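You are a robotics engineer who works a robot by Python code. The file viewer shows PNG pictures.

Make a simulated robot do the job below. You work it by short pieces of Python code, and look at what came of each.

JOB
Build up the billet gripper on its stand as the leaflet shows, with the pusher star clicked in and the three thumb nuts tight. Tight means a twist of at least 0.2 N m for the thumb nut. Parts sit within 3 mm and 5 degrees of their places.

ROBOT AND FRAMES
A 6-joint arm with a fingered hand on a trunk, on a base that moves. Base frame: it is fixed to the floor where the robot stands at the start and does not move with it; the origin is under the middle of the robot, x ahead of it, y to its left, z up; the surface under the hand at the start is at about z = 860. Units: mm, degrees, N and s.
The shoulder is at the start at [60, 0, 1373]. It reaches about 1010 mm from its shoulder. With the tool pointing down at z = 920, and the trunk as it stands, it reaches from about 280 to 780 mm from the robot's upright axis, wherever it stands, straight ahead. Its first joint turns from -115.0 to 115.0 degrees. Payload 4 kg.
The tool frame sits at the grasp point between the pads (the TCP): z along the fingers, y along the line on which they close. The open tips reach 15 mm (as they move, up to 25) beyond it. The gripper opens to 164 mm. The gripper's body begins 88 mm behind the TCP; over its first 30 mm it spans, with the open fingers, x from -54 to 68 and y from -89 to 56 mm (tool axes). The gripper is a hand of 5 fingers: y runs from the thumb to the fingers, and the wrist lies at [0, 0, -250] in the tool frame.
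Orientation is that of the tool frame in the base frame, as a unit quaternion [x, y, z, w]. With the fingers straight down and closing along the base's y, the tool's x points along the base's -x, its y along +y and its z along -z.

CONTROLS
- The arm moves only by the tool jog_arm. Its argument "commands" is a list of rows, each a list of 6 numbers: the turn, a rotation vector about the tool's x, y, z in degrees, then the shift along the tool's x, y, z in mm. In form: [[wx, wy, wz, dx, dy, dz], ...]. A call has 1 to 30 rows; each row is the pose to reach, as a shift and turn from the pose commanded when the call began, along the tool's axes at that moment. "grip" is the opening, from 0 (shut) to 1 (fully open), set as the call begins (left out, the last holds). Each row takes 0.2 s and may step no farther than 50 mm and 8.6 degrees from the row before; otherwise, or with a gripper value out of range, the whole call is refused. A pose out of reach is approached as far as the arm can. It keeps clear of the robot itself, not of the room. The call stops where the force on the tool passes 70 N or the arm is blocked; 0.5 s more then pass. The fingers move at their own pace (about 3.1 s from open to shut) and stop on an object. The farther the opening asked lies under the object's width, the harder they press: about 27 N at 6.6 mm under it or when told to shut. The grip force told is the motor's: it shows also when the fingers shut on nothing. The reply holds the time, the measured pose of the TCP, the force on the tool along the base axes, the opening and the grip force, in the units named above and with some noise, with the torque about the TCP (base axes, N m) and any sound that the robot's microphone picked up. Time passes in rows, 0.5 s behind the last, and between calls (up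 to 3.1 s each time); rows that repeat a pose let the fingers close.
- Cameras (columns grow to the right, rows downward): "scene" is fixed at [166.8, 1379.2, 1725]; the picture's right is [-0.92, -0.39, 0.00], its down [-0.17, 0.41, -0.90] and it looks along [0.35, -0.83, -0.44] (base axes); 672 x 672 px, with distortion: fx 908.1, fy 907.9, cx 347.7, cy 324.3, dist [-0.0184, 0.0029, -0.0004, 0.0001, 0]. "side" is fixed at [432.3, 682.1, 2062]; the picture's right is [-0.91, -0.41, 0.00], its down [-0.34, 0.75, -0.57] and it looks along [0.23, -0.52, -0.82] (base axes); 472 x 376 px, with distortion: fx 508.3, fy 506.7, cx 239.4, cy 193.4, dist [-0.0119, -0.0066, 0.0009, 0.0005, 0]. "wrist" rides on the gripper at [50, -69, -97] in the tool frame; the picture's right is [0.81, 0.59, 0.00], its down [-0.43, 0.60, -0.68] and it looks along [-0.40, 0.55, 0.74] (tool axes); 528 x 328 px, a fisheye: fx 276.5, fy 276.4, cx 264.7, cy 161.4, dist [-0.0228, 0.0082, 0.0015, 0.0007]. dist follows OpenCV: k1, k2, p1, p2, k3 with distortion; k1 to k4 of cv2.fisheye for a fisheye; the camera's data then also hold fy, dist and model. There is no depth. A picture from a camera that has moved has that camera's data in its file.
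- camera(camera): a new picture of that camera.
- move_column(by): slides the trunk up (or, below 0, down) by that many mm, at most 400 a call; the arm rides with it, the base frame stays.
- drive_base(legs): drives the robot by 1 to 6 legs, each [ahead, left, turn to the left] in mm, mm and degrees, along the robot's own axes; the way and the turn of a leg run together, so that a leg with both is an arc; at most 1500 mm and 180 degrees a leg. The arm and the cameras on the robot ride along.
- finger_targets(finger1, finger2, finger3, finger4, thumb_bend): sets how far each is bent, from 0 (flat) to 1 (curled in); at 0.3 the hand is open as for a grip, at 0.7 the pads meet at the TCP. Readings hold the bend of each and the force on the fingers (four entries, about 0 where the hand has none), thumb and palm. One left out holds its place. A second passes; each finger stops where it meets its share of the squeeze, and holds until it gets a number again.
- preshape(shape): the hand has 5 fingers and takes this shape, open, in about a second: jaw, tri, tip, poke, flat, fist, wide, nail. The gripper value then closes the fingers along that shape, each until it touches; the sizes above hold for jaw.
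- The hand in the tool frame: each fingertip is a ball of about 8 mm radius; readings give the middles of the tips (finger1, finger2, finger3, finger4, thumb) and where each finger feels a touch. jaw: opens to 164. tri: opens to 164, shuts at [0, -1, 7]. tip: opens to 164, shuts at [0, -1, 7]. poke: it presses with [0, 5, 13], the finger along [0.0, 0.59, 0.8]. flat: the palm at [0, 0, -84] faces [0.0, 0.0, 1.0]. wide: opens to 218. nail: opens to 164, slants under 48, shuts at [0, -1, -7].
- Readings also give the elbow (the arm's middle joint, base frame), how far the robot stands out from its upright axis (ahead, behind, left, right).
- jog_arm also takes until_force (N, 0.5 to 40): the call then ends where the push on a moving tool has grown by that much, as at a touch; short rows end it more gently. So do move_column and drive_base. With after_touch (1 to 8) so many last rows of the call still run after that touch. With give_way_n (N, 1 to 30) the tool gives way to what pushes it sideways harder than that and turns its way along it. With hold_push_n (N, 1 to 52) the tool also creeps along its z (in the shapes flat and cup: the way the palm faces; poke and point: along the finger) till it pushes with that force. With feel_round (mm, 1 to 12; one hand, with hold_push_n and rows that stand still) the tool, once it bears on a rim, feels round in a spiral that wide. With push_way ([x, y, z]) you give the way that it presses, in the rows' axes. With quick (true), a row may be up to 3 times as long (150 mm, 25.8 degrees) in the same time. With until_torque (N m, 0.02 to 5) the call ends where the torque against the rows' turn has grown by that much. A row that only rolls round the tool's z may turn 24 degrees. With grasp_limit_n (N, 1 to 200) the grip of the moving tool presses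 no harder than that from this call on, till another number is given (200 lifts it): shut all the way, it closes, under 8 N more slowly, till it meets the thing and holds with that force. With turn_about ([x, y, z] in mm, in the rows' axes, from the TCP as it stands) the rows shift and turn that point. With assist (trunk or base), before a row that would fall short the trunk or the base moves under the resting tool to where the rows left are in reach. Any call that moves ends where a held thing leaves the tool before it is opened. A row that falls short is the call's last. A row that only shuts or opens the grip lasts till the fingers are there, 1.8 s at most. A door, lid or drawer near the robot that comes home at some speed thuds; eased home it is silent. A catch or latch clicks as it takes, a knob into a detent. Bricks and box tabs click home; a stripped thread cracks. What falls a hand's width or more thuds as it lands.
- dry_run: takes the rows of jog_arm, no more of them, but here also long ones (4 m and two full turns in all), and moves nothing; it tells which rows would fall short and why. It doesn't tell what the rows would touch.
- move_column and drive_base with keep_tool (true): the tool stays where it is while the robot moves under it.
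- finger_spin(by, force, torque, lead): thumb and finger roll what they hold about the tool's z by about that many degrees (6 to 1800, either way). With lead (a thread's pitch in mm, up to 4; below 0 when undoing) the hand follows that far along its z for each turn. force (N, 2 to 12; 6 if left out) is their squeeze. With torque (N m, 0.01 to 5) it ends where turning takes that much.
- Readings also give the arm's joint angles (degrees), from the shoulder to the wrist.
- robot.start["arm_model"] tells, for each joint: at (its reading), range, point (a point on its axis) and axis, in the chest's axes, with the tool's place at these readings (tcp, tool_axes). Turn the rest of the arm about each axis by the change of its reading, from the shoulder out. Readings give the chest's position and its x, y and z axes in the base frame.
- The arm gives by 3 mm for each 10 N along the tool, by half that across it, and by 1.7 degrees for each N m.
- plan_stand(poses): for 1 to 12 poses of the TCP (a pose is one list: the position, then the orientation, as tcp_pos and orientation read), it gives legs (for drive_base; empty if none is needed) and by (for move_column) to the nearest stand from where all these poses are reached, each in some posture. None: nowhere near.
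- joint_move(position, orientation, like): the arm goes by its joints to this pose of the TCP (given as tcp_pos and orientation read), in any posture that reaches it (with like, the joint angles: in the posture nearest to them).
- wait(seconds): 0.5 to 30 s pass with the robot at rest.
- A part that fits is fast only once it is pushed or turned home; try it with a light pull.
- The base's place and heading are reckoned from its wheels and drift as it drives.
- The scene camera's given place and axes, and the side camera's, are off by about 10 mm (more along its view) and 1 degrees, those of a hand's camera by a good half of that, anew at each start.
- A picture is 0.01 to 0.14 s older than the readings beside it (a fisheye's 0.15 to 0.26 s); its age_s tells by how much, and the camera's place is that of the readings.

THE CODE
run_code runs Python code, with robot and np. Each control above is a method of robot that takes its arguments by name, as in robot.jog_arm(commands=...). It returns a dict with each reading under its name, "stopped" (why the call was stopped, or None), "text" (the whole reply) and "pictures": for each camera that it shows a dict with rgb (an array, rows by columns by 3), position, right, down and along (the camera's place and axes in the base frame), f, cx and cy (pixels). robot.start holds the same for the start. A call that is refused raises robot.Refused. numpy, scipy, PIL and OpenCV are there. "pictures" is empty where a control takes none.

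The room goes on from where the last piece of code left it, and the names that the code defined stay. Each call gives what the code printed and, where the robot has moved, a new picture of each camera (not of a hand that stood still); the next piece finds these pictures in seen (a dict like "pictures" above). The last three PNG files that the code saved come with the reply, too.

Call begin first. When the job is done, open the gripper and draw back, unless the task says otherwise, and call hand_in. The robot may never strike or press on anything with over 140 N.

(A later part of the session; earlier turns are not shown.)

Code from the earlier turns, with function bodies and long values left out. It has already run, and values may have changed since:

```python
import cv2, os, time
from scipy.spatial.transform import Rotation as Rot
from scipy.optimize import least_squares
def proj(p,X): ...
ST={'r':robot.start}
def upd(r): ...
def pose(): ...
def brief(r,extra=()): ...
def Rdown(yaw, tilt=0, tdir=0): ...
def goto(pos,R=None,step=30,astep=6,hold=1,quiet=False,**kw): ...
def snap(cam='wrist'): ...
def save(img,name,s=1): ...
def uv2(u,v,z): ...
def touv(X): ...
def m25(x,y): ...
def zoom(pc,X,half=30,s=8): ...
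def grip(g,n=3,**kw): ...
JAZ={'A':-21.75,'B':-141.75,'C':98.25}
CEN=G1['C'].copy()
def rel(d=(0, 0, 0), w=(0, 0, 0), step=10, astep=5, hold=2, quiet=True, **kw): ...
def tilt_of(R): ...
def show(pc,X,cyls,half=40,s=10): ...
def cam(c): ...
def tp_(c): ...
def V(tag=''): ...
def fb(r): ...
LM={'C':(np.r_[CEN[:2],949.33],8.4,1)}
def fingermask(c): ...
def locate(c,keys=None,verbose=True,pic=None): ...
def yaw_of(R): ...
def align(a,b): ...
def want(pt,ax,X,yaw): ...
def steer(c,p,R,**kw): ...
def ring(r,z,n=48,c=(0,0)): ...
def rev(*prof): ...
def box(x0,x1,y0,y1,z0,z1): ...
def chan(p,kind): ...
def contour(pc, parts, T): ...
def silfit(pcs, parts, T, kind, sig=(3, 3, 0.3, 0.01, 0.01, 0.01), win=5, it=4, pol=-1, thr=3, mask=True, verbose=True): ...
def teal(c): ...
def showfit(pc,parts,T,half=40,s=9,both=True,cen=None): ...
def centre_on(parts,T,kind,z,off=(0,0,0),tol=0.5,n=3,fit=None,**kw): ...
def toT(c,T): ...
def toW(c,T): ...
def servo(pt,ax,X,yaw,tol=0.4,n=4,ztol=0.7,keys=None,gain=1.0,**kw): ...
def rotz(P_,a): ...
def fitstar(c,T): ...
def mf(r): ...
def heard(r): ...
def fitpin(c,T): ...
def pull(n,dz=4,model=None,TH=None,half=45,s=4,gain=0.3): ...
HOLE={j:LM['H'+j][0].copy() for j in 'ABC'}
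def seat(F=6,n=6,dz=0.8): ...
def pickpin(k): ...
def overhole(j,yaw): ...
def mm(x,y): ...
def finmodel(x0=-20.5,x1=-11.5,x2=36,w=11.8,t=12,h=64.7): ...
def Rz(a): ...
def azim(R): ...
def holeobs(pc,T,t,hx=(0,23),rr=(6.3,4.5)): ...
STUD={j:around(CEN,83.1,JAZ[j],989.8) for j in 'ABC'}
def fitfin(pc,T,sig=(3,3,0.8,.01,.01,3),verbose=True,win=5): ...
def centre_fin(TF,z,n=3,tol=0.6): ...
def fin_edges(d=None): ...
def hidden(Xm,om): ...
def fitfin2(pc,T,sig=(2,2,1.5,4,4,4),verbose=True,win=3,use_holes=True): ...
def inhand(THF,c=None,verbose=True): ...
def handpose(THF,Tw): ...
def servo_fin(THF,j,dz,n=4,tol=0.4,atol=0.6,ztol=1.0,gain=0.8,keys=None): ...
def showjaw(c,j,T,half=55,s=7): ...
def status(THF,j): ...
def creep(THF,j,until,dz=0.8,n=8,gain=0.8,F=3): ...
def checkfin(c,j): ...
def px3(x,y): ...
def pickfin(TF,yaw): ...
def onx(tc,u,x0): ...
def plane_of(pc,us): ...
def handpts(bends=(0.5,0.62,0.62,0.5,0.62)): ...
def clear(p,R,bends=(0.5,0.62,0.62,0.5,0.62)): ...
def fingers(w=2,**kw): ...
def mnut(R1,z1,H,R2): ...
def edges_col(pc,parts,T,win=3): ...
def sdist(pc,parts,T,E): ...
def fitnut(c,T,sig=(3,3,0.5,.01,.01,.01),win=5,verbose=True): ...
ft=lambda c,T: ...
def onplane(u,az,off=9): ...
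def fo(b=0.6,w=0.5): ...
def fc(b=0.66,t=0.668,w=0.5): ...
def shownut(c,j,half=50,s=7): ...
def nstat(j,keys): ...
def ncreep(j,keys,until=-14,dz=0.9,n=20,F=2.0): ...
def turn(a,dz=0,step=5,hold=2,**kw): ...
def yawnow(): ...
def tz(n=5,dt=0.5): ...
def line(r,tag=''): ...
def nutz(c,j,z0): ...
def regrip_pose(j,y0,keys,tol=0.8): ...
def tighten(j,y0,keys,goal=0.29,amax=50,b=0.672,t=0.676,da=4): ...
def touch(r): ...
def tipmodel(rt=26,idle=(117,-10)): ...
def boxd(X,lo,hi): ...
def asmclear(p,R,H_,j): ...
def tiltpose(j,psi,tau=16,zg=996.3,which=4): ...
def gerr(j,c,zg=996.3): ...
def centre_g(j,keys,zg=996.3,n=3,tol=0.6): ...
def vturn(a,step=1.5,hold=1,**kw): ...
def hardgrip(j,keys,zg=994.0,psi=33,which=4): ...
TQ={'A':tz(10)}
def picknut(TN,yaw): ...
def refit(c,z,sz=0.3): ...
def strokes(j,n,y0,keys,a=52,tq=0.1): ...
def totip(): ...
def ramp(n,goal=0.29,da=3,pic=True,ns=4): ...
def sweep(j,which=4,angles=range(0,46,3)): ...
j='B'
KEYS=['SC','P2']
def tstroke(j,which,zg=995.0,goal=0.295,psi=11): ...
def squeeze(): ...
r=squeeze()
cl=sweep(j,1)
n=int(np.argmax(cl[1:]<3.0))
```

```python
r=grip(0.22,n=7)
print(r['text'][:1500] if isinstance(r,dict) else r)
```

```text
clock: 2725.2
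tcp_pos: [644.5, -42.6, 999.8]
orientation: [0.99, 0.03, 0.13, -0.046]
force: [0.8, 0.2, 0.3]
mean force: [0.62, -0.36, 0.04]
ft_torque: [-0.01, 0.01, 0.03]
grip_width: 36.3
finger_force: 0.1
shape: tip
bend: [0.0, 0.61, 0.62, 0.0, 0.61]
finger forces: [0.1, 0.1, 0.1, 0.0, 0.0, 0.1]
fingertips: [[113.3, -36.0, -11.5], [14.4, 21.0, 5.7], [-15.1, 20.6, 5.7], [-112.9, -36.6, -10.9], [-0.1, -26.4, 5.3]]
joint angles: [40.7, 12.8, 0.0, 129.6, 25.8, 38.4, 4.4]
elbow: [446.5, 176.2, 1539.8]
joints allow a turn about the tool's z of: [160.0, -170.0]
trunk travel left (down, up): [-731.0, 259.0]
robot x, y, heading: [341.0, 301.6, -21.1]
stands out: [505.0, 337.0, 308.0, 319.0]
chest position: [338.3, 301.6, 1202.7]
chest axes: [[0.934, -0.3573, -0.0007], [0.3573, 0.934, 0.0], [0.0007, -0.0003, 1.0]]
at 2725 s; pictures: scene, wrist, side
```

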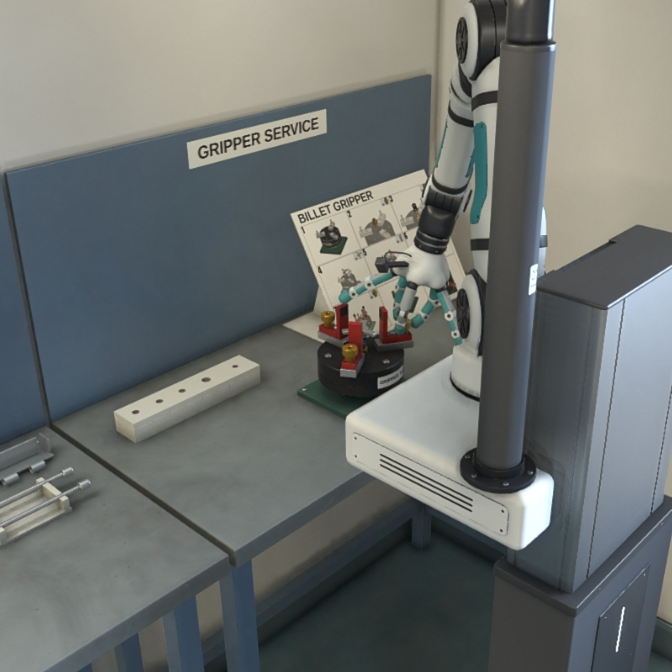

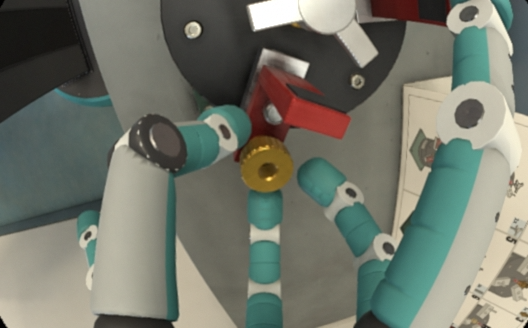

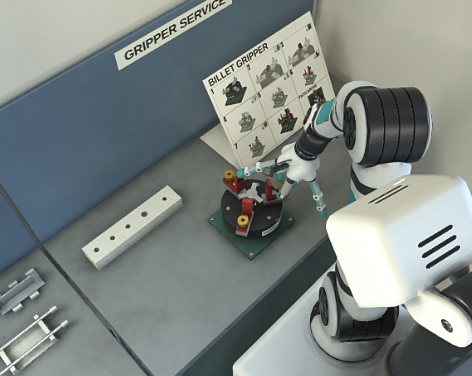

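```python
r=rel([0,0,85],step=6,until_force=4)
print(r['text'][:1500] if isinstance(r,dict) else r)
```

```text
clock: 2729.1
tcp_pos: [643.6, -42.5, 1086.2]
orientation: [0.99, 0.03, 0.131, -0.044]
force: [-0.8, -0.6, 0.0]
mean force: [0.06, 0.63, 0.44]
ft_torque: [-0.01, 0.03, -0.01]
grip_width: 36.3
finger_force: 0.0
shape: tip
bend: [0.0, 0.61, 0.62, 0.0, 0.61]
finger forces: [0.0, 0.0, 0.0, 0.0, 0.1, 0.0]
fingertips: [[113.3, -36.0, -11.5], [14.4, 21.0, 5.7], [-15.1, 20.6, 5.7], [-112.9, -36.6, -10.9], [-0.1, -26.4, 5.3]]
joint angles: [40.7, 2.8, 0.0, 126.5, 20.6, 50.4, 11.7]
elbow: [420.2, 229.6, 1553.2]
joints allow a turn about the tool's z of: [160.0, -180.0]
trunk travel left (down, up): [-731.0, 259.0]
robot x, y, heading: [341.0, 301.6, -21.1]
stands out: [505.0, 337.0, 308.0, 319.0]
chest position: [338.2, 301.8, 1202.7]
chest axes: [[0.934, -0.3573, -0.0006], [0.3573, 0.934, -0.0001], [0.0006, -0.0001, 1.0]]
at 2729 s; pictures: scene, wrist, side
```

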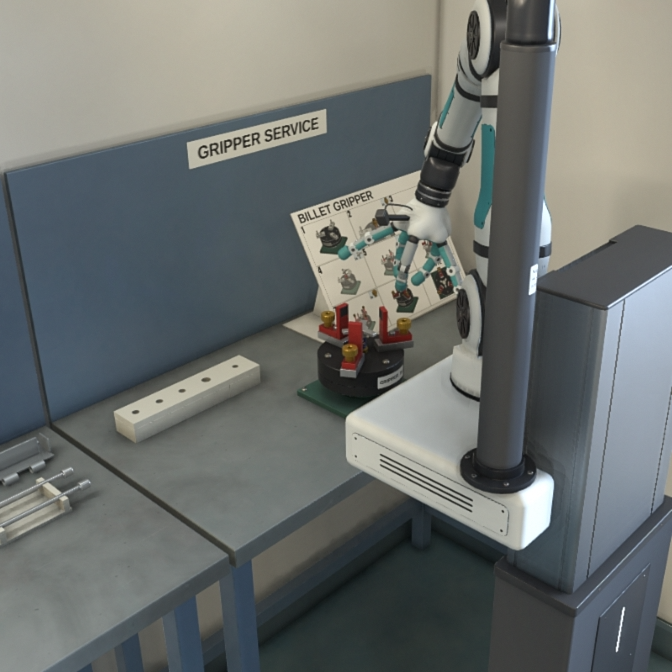

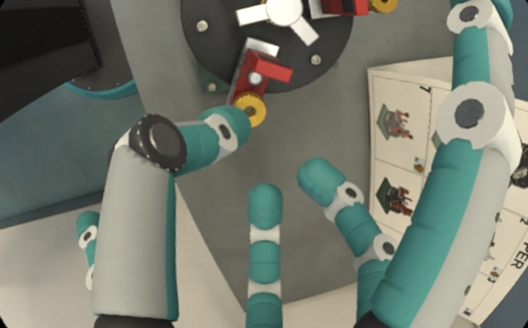

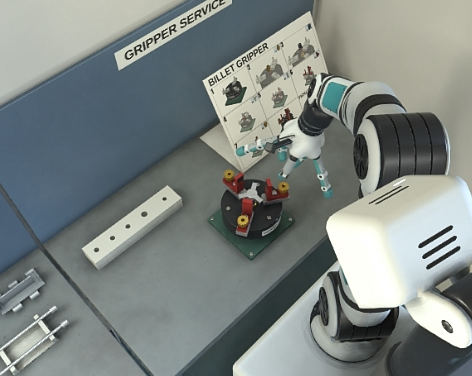

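```python
print(pose())
```

```text
(array([ 643.6,  -42.5, 1086.2]), Rotation.from_matrix(array([[ 0.96,  0.07,  0.26],
                            [ 0.05, -0.99,  0.09],
                            [ 0.26, -0.08, -0.96]])))
at 2729 s; pictures: none, as the robot has not moved
```

```python
print(touv(pose()[0]), touv(CEN))
r=goto(uv2(640,300,1110),Rdown(-165),step=12,astep=4,until_force=5)
r=grip(0.75,n=10)
brief(r)
c=locate(V(),pic='loc.png')
```

```text
[ 613.53  199.02 1086.2 ] [656.69 272.81 949.33]
t=2733.8 pos=[706.2, 42.2, 1112.5] q=[0.992, 0.129, 0.001, -0.002] F=[1.0, 0.2, -0.2] T=[0.01, -0.02, -0.01] w=36.3 ff=0.2 stop=None joints allow a turn about the tool's z of: [130.0, -210.0]
t=2740.8 pos=[706.1, 42.1, 1112.3] q=[0.992, 0.128, 0.0, -0.002] F=[0.2, 0.0, -1.1] T=[-0.02, 0.01, 0.0] w=118.6 ff=0.0 stop=None mean force: [0.08, 0.07, 0.06] | joints allow a turn about the tool's z of: [130.0, -210.0]
loc ['SA', 'SB', 'SC'] corr [-0.07  0.32  0.12  0.01  0.    0.12] res 0.57 P [ 705.99   43.09 1111.53] tilt [-0.28  0.03] yaw -165.05
at 2741 s; pictures: scene, wrist, side, loc.png
```

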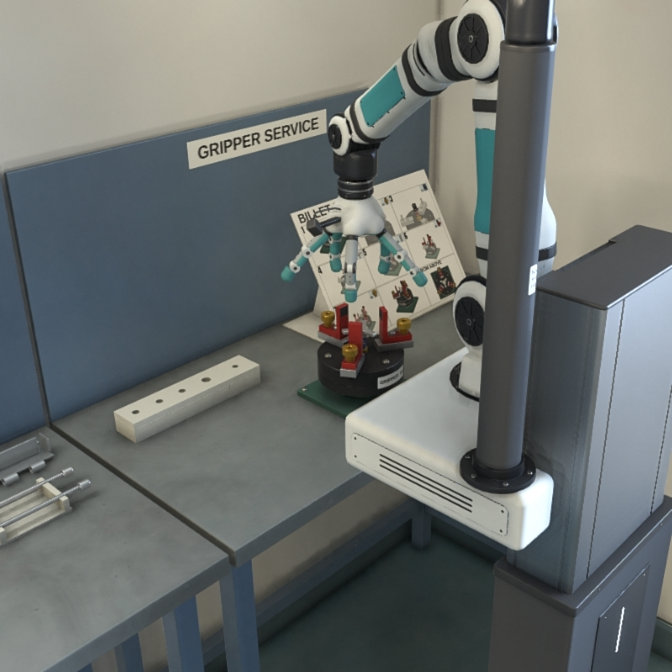

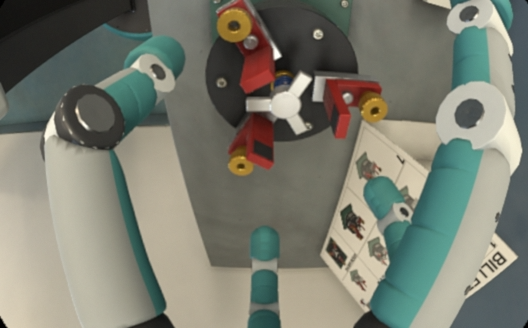

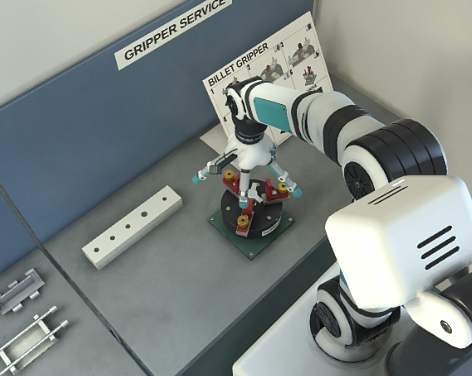

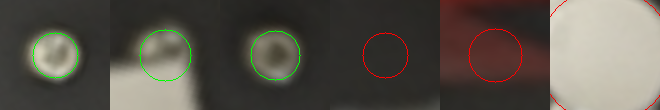

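```python
for j in 'ABC':
    try:
        checkfin(c,j)
        T=nutz(c,j,975); print('  nut',j,T[0], 'stud',STUD[j])
    except Exception as e: print(j,'err',e)
print(LM)
im=c['rgb'][0:200,170:420]
save(cv2.resize(im,None,fx=4,fy=4,interpolation=cv2.INTER_CUBIC),'w.png')
z,_=zoom(snap('scene'),CEN+[0,0,35],70,7); save(z,'s.png')
```

```text
A off [0.57 2.33 3.65] rot [-0.49  0.45 -0.58]
  nut A [788.58 -20.62 974.42] stud [788.22 -20.75 989.8 ]
B off [1.72 2.59 2.25] rot [ 0.72  0.21 -0.21]
  nut B [646.1  -41.61 975.4 ] stud [645.77 -41.4  989.8 ]
C off [-0.31 -0.5   2.42] rot [-1.85  0.56 -2.27]
  nut C [699.18  92.18 977.93] stud [699.11  92.28 989.8 ]
{'SA': (array([759.8 ,  48.49, 953.4 ]), 4.9, -1), 'SB': (array([719.94, -51.41, 953.4 ]), 4.9, -1), 'SC': (array([653.35,  33.06, 953.4 ]), 4.9, -1), 'P0': (array([808.6 ,  51.86, 875.3 ]), 4.7, -1), 'P1': (array([669.22, 107.61, 875.3 ]), 4.7, -1), 'P2': (array([613.47, -31.77, 875.3 ]), 4.7, -1), 'P3': (array([752.76, -87.56, 875.3 ]), 4.7, -1), 'STAR': (array([711.03,  10.04, 998.  ]), 13.5, 0)}
at 2741 s; pictures: w.png, s.png
```

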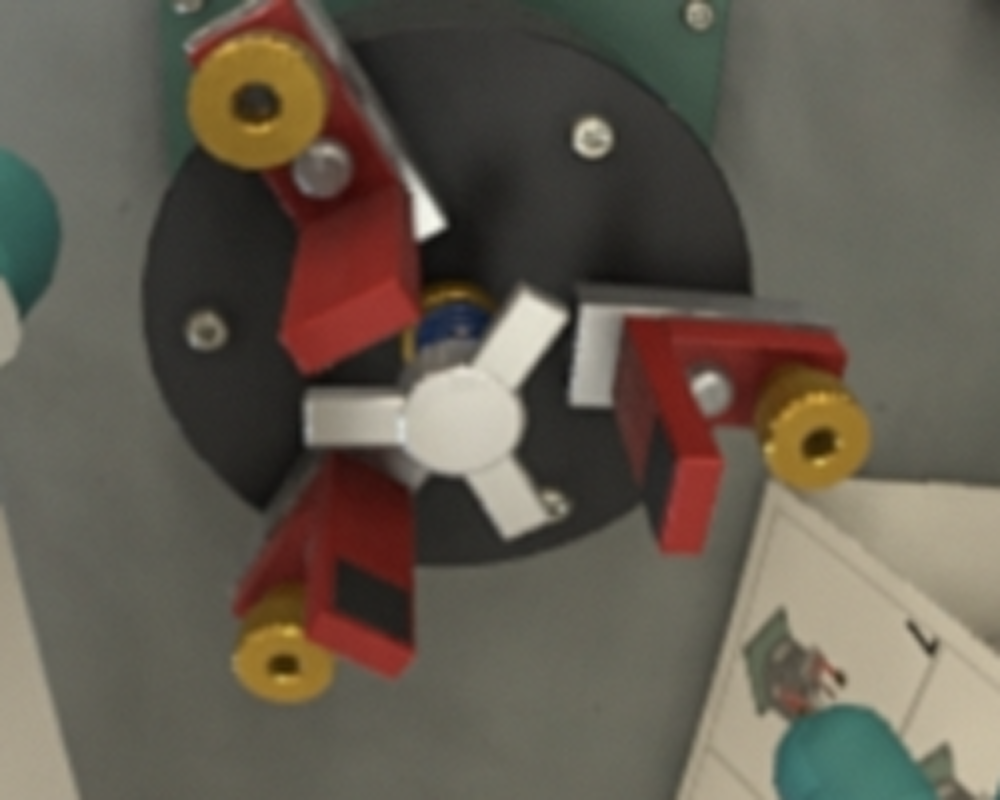

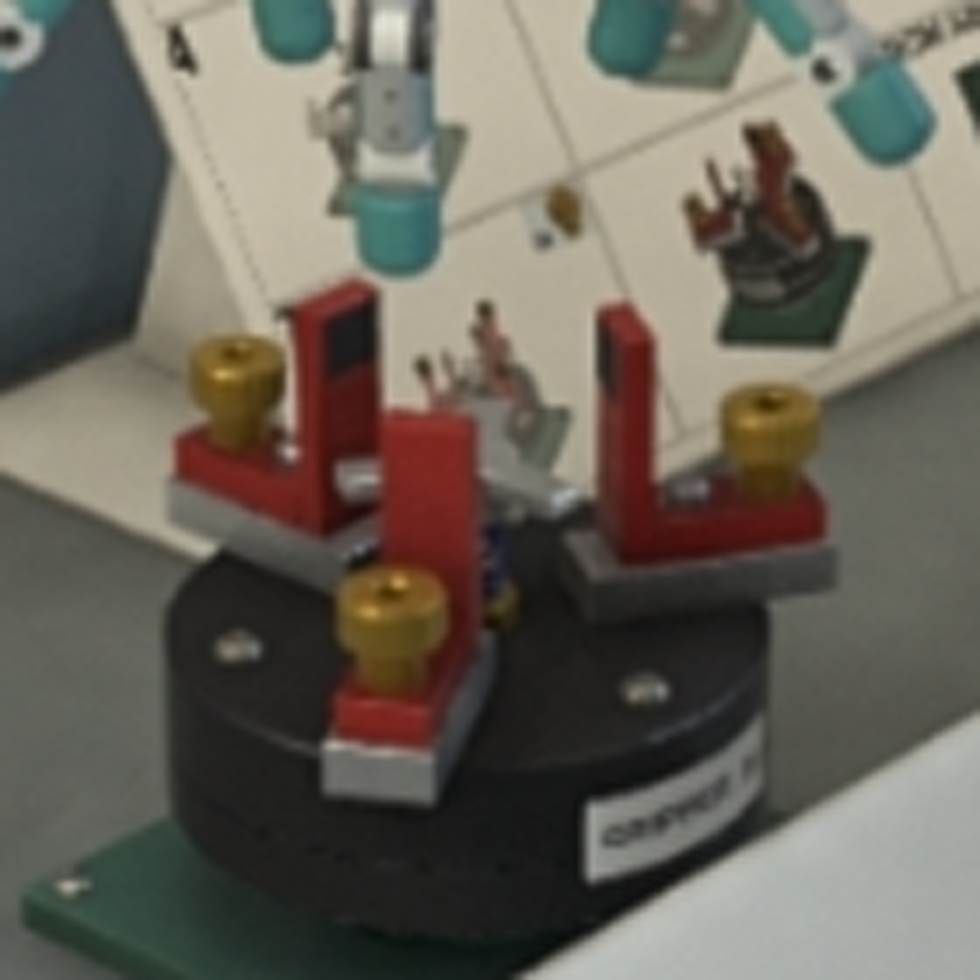

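```python
Rv=Rdown(-165)
views={}
for j in 'CAB':
    tgt=np.r_[HOLE[j][:2]*0.7+CEN[:2]*0.3,985.]
    off=Rv.apply([-25,30,0]); p=tgt-off; p[2]=1068
    print(j,'to',p,touv(p))
    r=goto(p,Rv,step=12,astep=4,until_force=4,hold=3,quiet=True)
    if r['stopped']: break
    cj=locate(V()); views[j]=cj
    checkfin(cj,j); print('  nut',j,nutz(cj,j,975)[0])
save(np.vstack([cv2.resize(views[j]['rgb'],None,fx=1.5,fy=1.5,interpolation=cv2.INTER_CUBIC) for j in views]),'v.png')
```

```text
C to [ 721.38   87.13 1068.  ] [ 637.74  348.24 1068.  ]
loc ['SA', 'SB', 'SC', 'P0', 'P1'] corr [ 0.13  0.3  -0.24 -0.01 -0.    0.09] res 0.32 P [ 722.77   87.37 1066.97] tilt [-0.26  0.02] yaw -165.19
C off [0.   0.61 2.29] rot [-1.79  0.36 -0.57]
  nut C [699.09  92.27 976.42]
A to [ 766.49   29.9  1068.  ] [ 700.84  311.8  1068.  ]
loc ['SA', 'P0', 'P1'] corr [ 0.26 -0.17  0.25  0.    0.04 -0.05] res 0.1 P [ 765.94   29.98 1067.54] tilt [-0.1  -0.05] yaw -164.97
A off [1.16 1.9  3.16] rot [-0.8   1.06 -2.24]
  nut A [788.18 -20.8  974.52]
B to [ 694.38   19.45 1068.  ] [ 637.74  275.37 1068.  ]
loc ['SA', 'SC', 'STAR'] corr [-0.45  0.23 -0.21 -0.01 -0.05 -0.02] res 0.21 P [ 692.45   19.88 1068.08] tilt [0.37 0.28] yaw -164.89
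B off [0.64 0.68 0.58] rot [-0.33  0.07 -1.61]
  nut B [645.91 -41.54 974.83]
at 2752 s; pictures: scene, wrist, side, v.png
```

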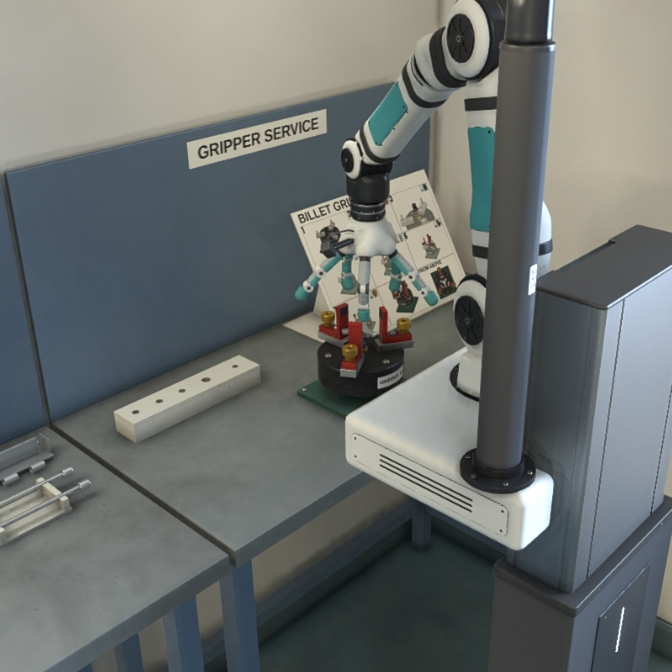

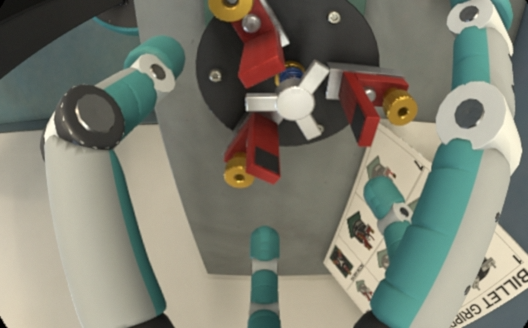

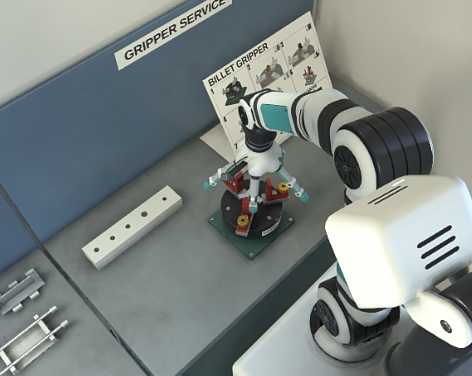

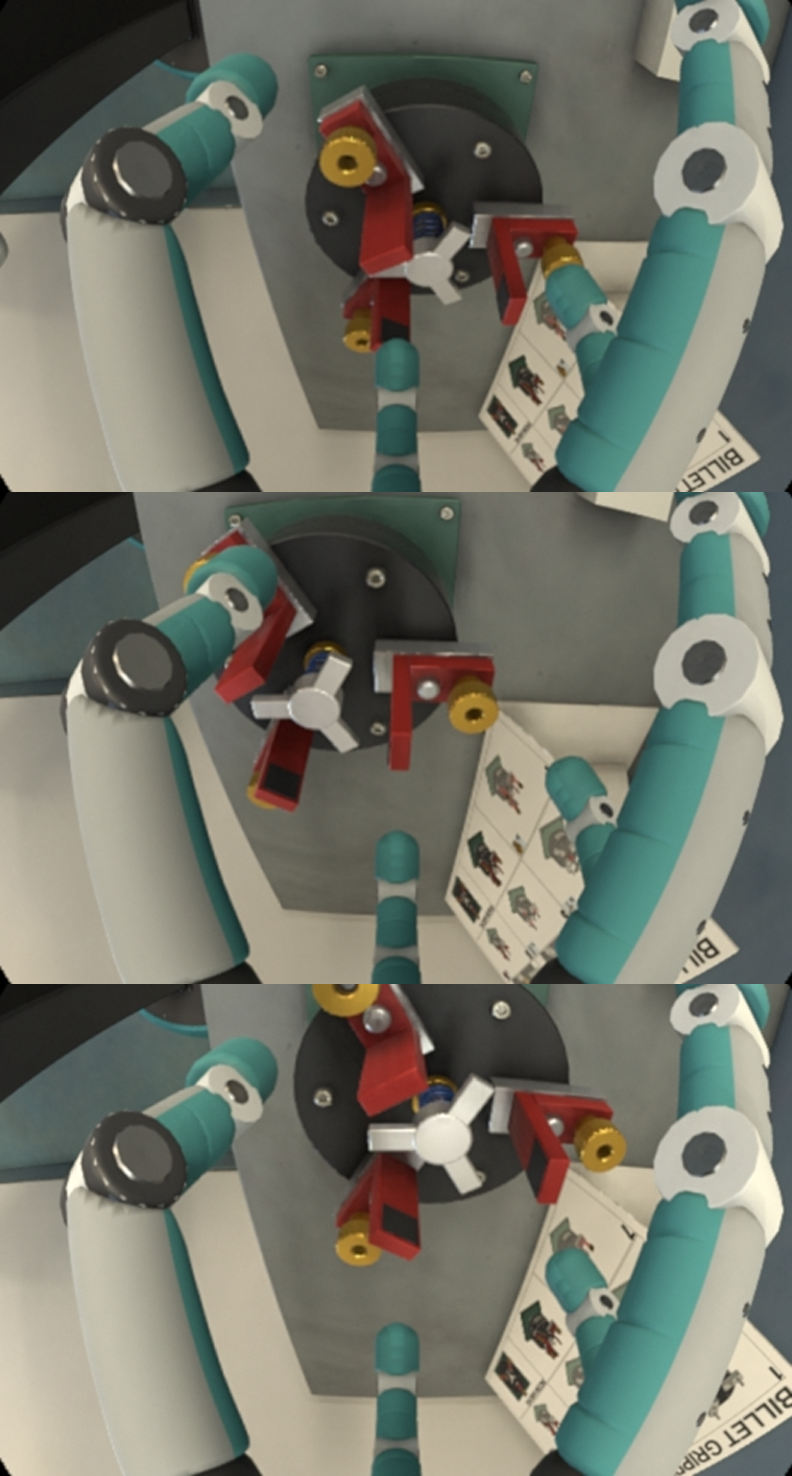

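```python
def drawfin(pc,T,half=55,s=5,col=(0,255,0)):
    p,R=T; z,off=zoom(pc,p+R.apply([0,0,25]),half,s); z=z.copy()
    om=R.inv().apply(pc['position']-p)
    for a,b,n1,n2 in fin_edges():
        if not((om-a)@n1>0 or (om-a)@n2>0): continue
        L=np.linalg.norm(b-a)
        for t in np.arange(0,L,1.5)/L:
            X=a+t*(b-a)
            if hidden(X,om): continue
            u=(proj(pc,p+R.apply(X))-off+0.5)*s-0.5
            cv2.circle(z,tuple(np.round(u).astype(int)),1,col,-1)
    return z
rows=[]
for j in 'ABC':
    rows.append(np.hstack([drawfin(views[k],(HOLE[j],Rz(JAZ[j])),50,4) for k in 'CAB']))
save(np.vstack(rows),'ov.png')
print(HOLE)
for j in 'ABC':
    obs=[]
    for pc in list(views.values())+[c]:
        try:
            fitfin2(pc,(HOLE[j].copy(),Rz(JAZ[j])),use_holes=False,verbose=False,sig=(.5,.5,.5,1,1,1),win=2); obs+=ST['edges']
        except Exception as e: pass
    mk=lambda x:(HOLE[j]+x[:3],Rot.from_rotvec(np.radians(x[3:]))*Rz(JAZ[j]))
    def f(x):
        p,R=mk(x); return np.concatenate([((proj(pc,p+R.apply(X))-E)*N).sum(1)/0.5 for pc,X,E,N in obs]+[x/np.array([2,2,2,3,3,3])])
    s=least_squares(f,np.zeros(6),loss='soft_l1'); print(j,s.x,len(s.fun))
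```

```text
{'A': array([766.85, -12.23, 963.63]), 'B': array([663.83, -27.16, 963.63]), 'C': array([702.41,  69.52, 963.63])}
A [ 0.95  0.19  0.27  0.02  0.06 -0.69] 1097
B [ 0.57 -0.22 -0.41  0.21 -0.13 -1.2 ] 944
C [-0.52  0.12  0.74 -0.36  0.2  -1.31] 1135
at 2752 s; pictures: ov.png
```

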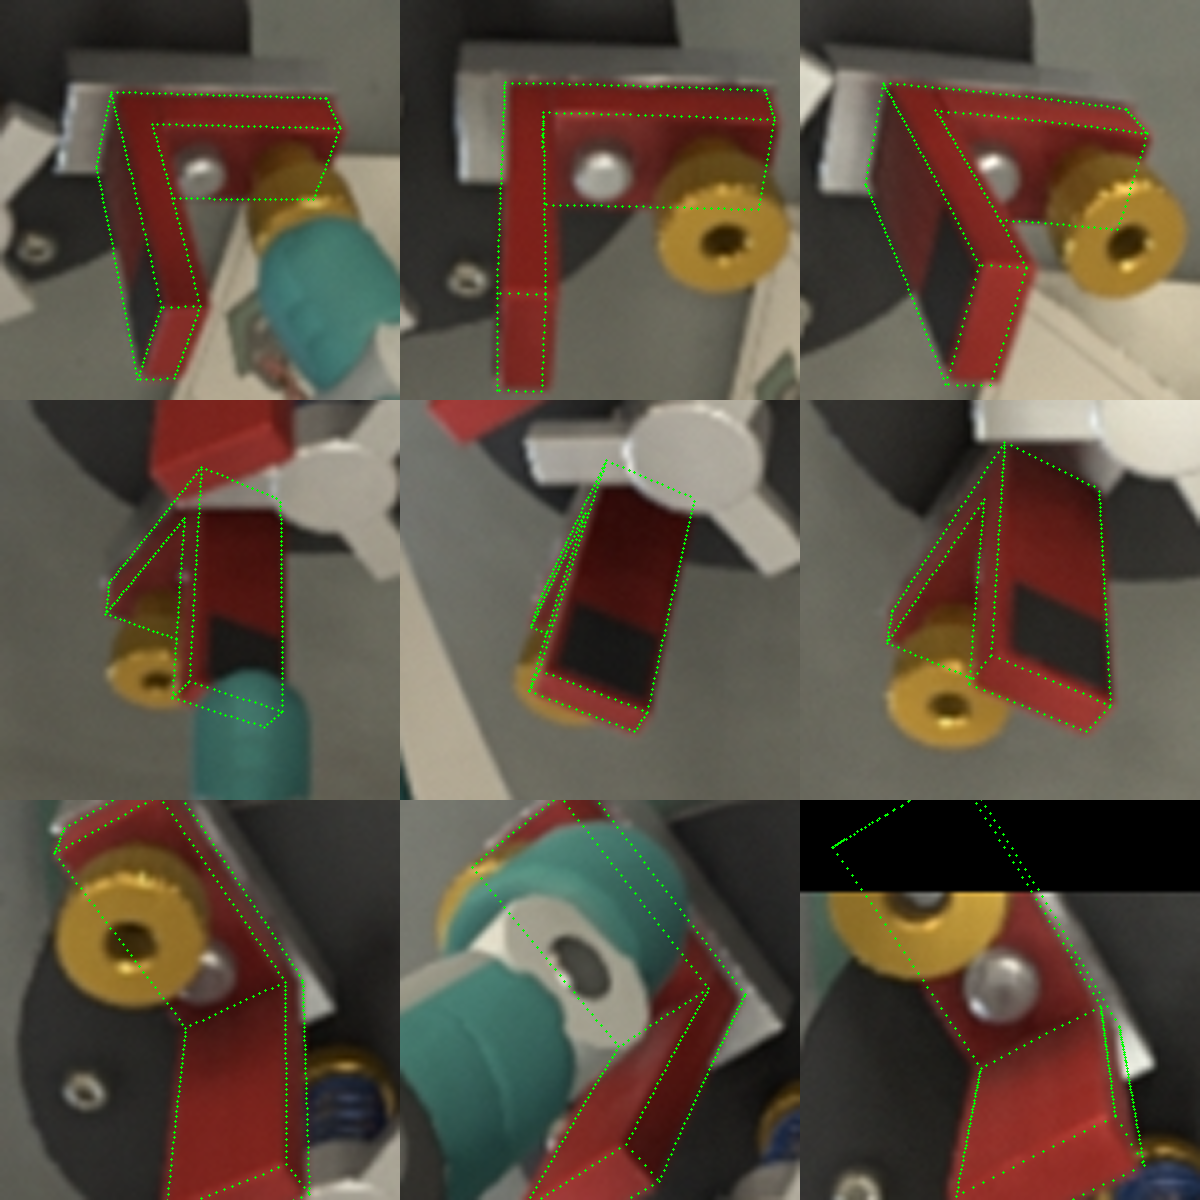

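```python
r=rel([0,0,70],step=12,until_force=4)
r=goto(uv2(660,480,1160),Rdown(-165),step=15,astep=4,until_force=5)
r=grip(1.0,n=8); brief(r)
z,_=zoom(snap('scene'),CEN+[0,0,20],70,7); save(z,'s.png')
```

```text
t=2764.1 pos=[790.3, 200.8, 1159.9] q=[0.991, 0.132, 0.0, 0.001] F=[0.6, -0.2, 0.4] T=[0.01, 0.01, 0.0] w=118.6 ff=0.0 stop=None joints allow a turn about the tool's z of: [110.0, -230.0]
t=2766.6 pos=[790.2, 200.6, 1159.9] q=[0.991, 0.132, 0.0, 0.001] F=[0.5, 0.0, -0.6] T=[0.01, 0.03, 0.01] w=163.8 ff=0.0 stop=None mean force: [0.08, 0.07, 0.04] | joints allow a turn about the tool's z of: [110.0, -230.0]
at 2767 s; pictures: scene, wrist, side, s.png
```

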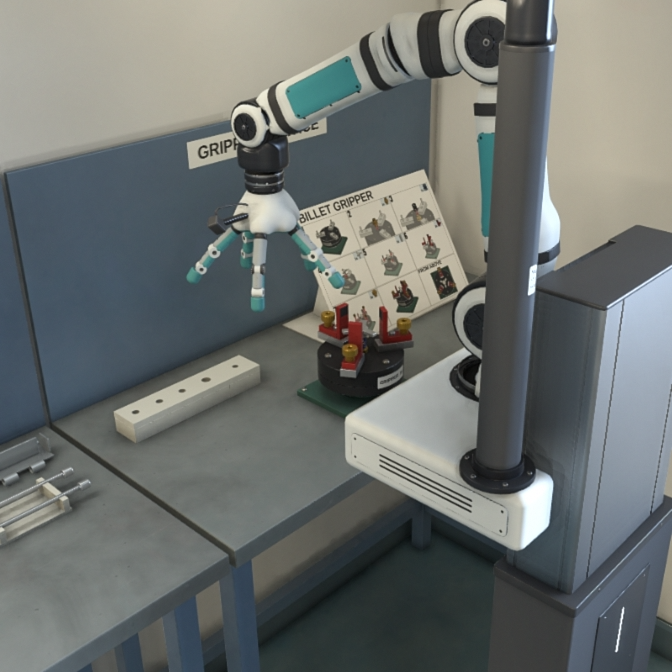

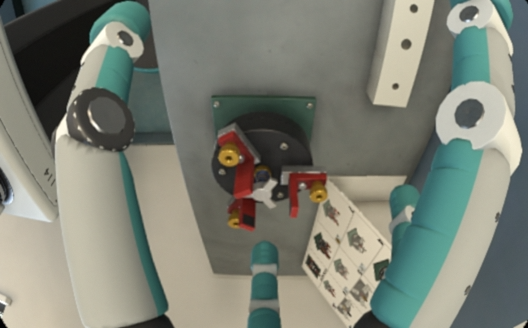

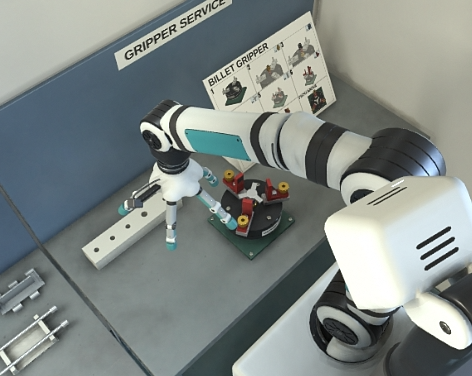

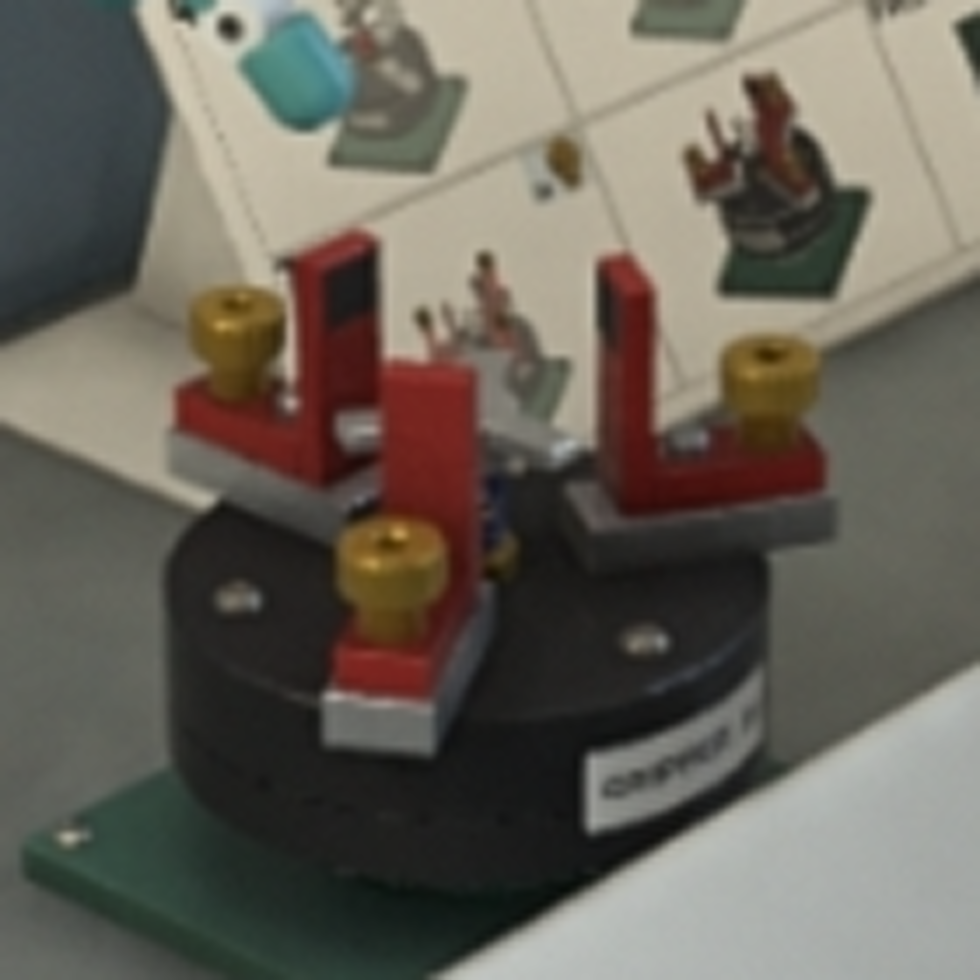

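Request:
hand_in()

```text
Handed in.
```

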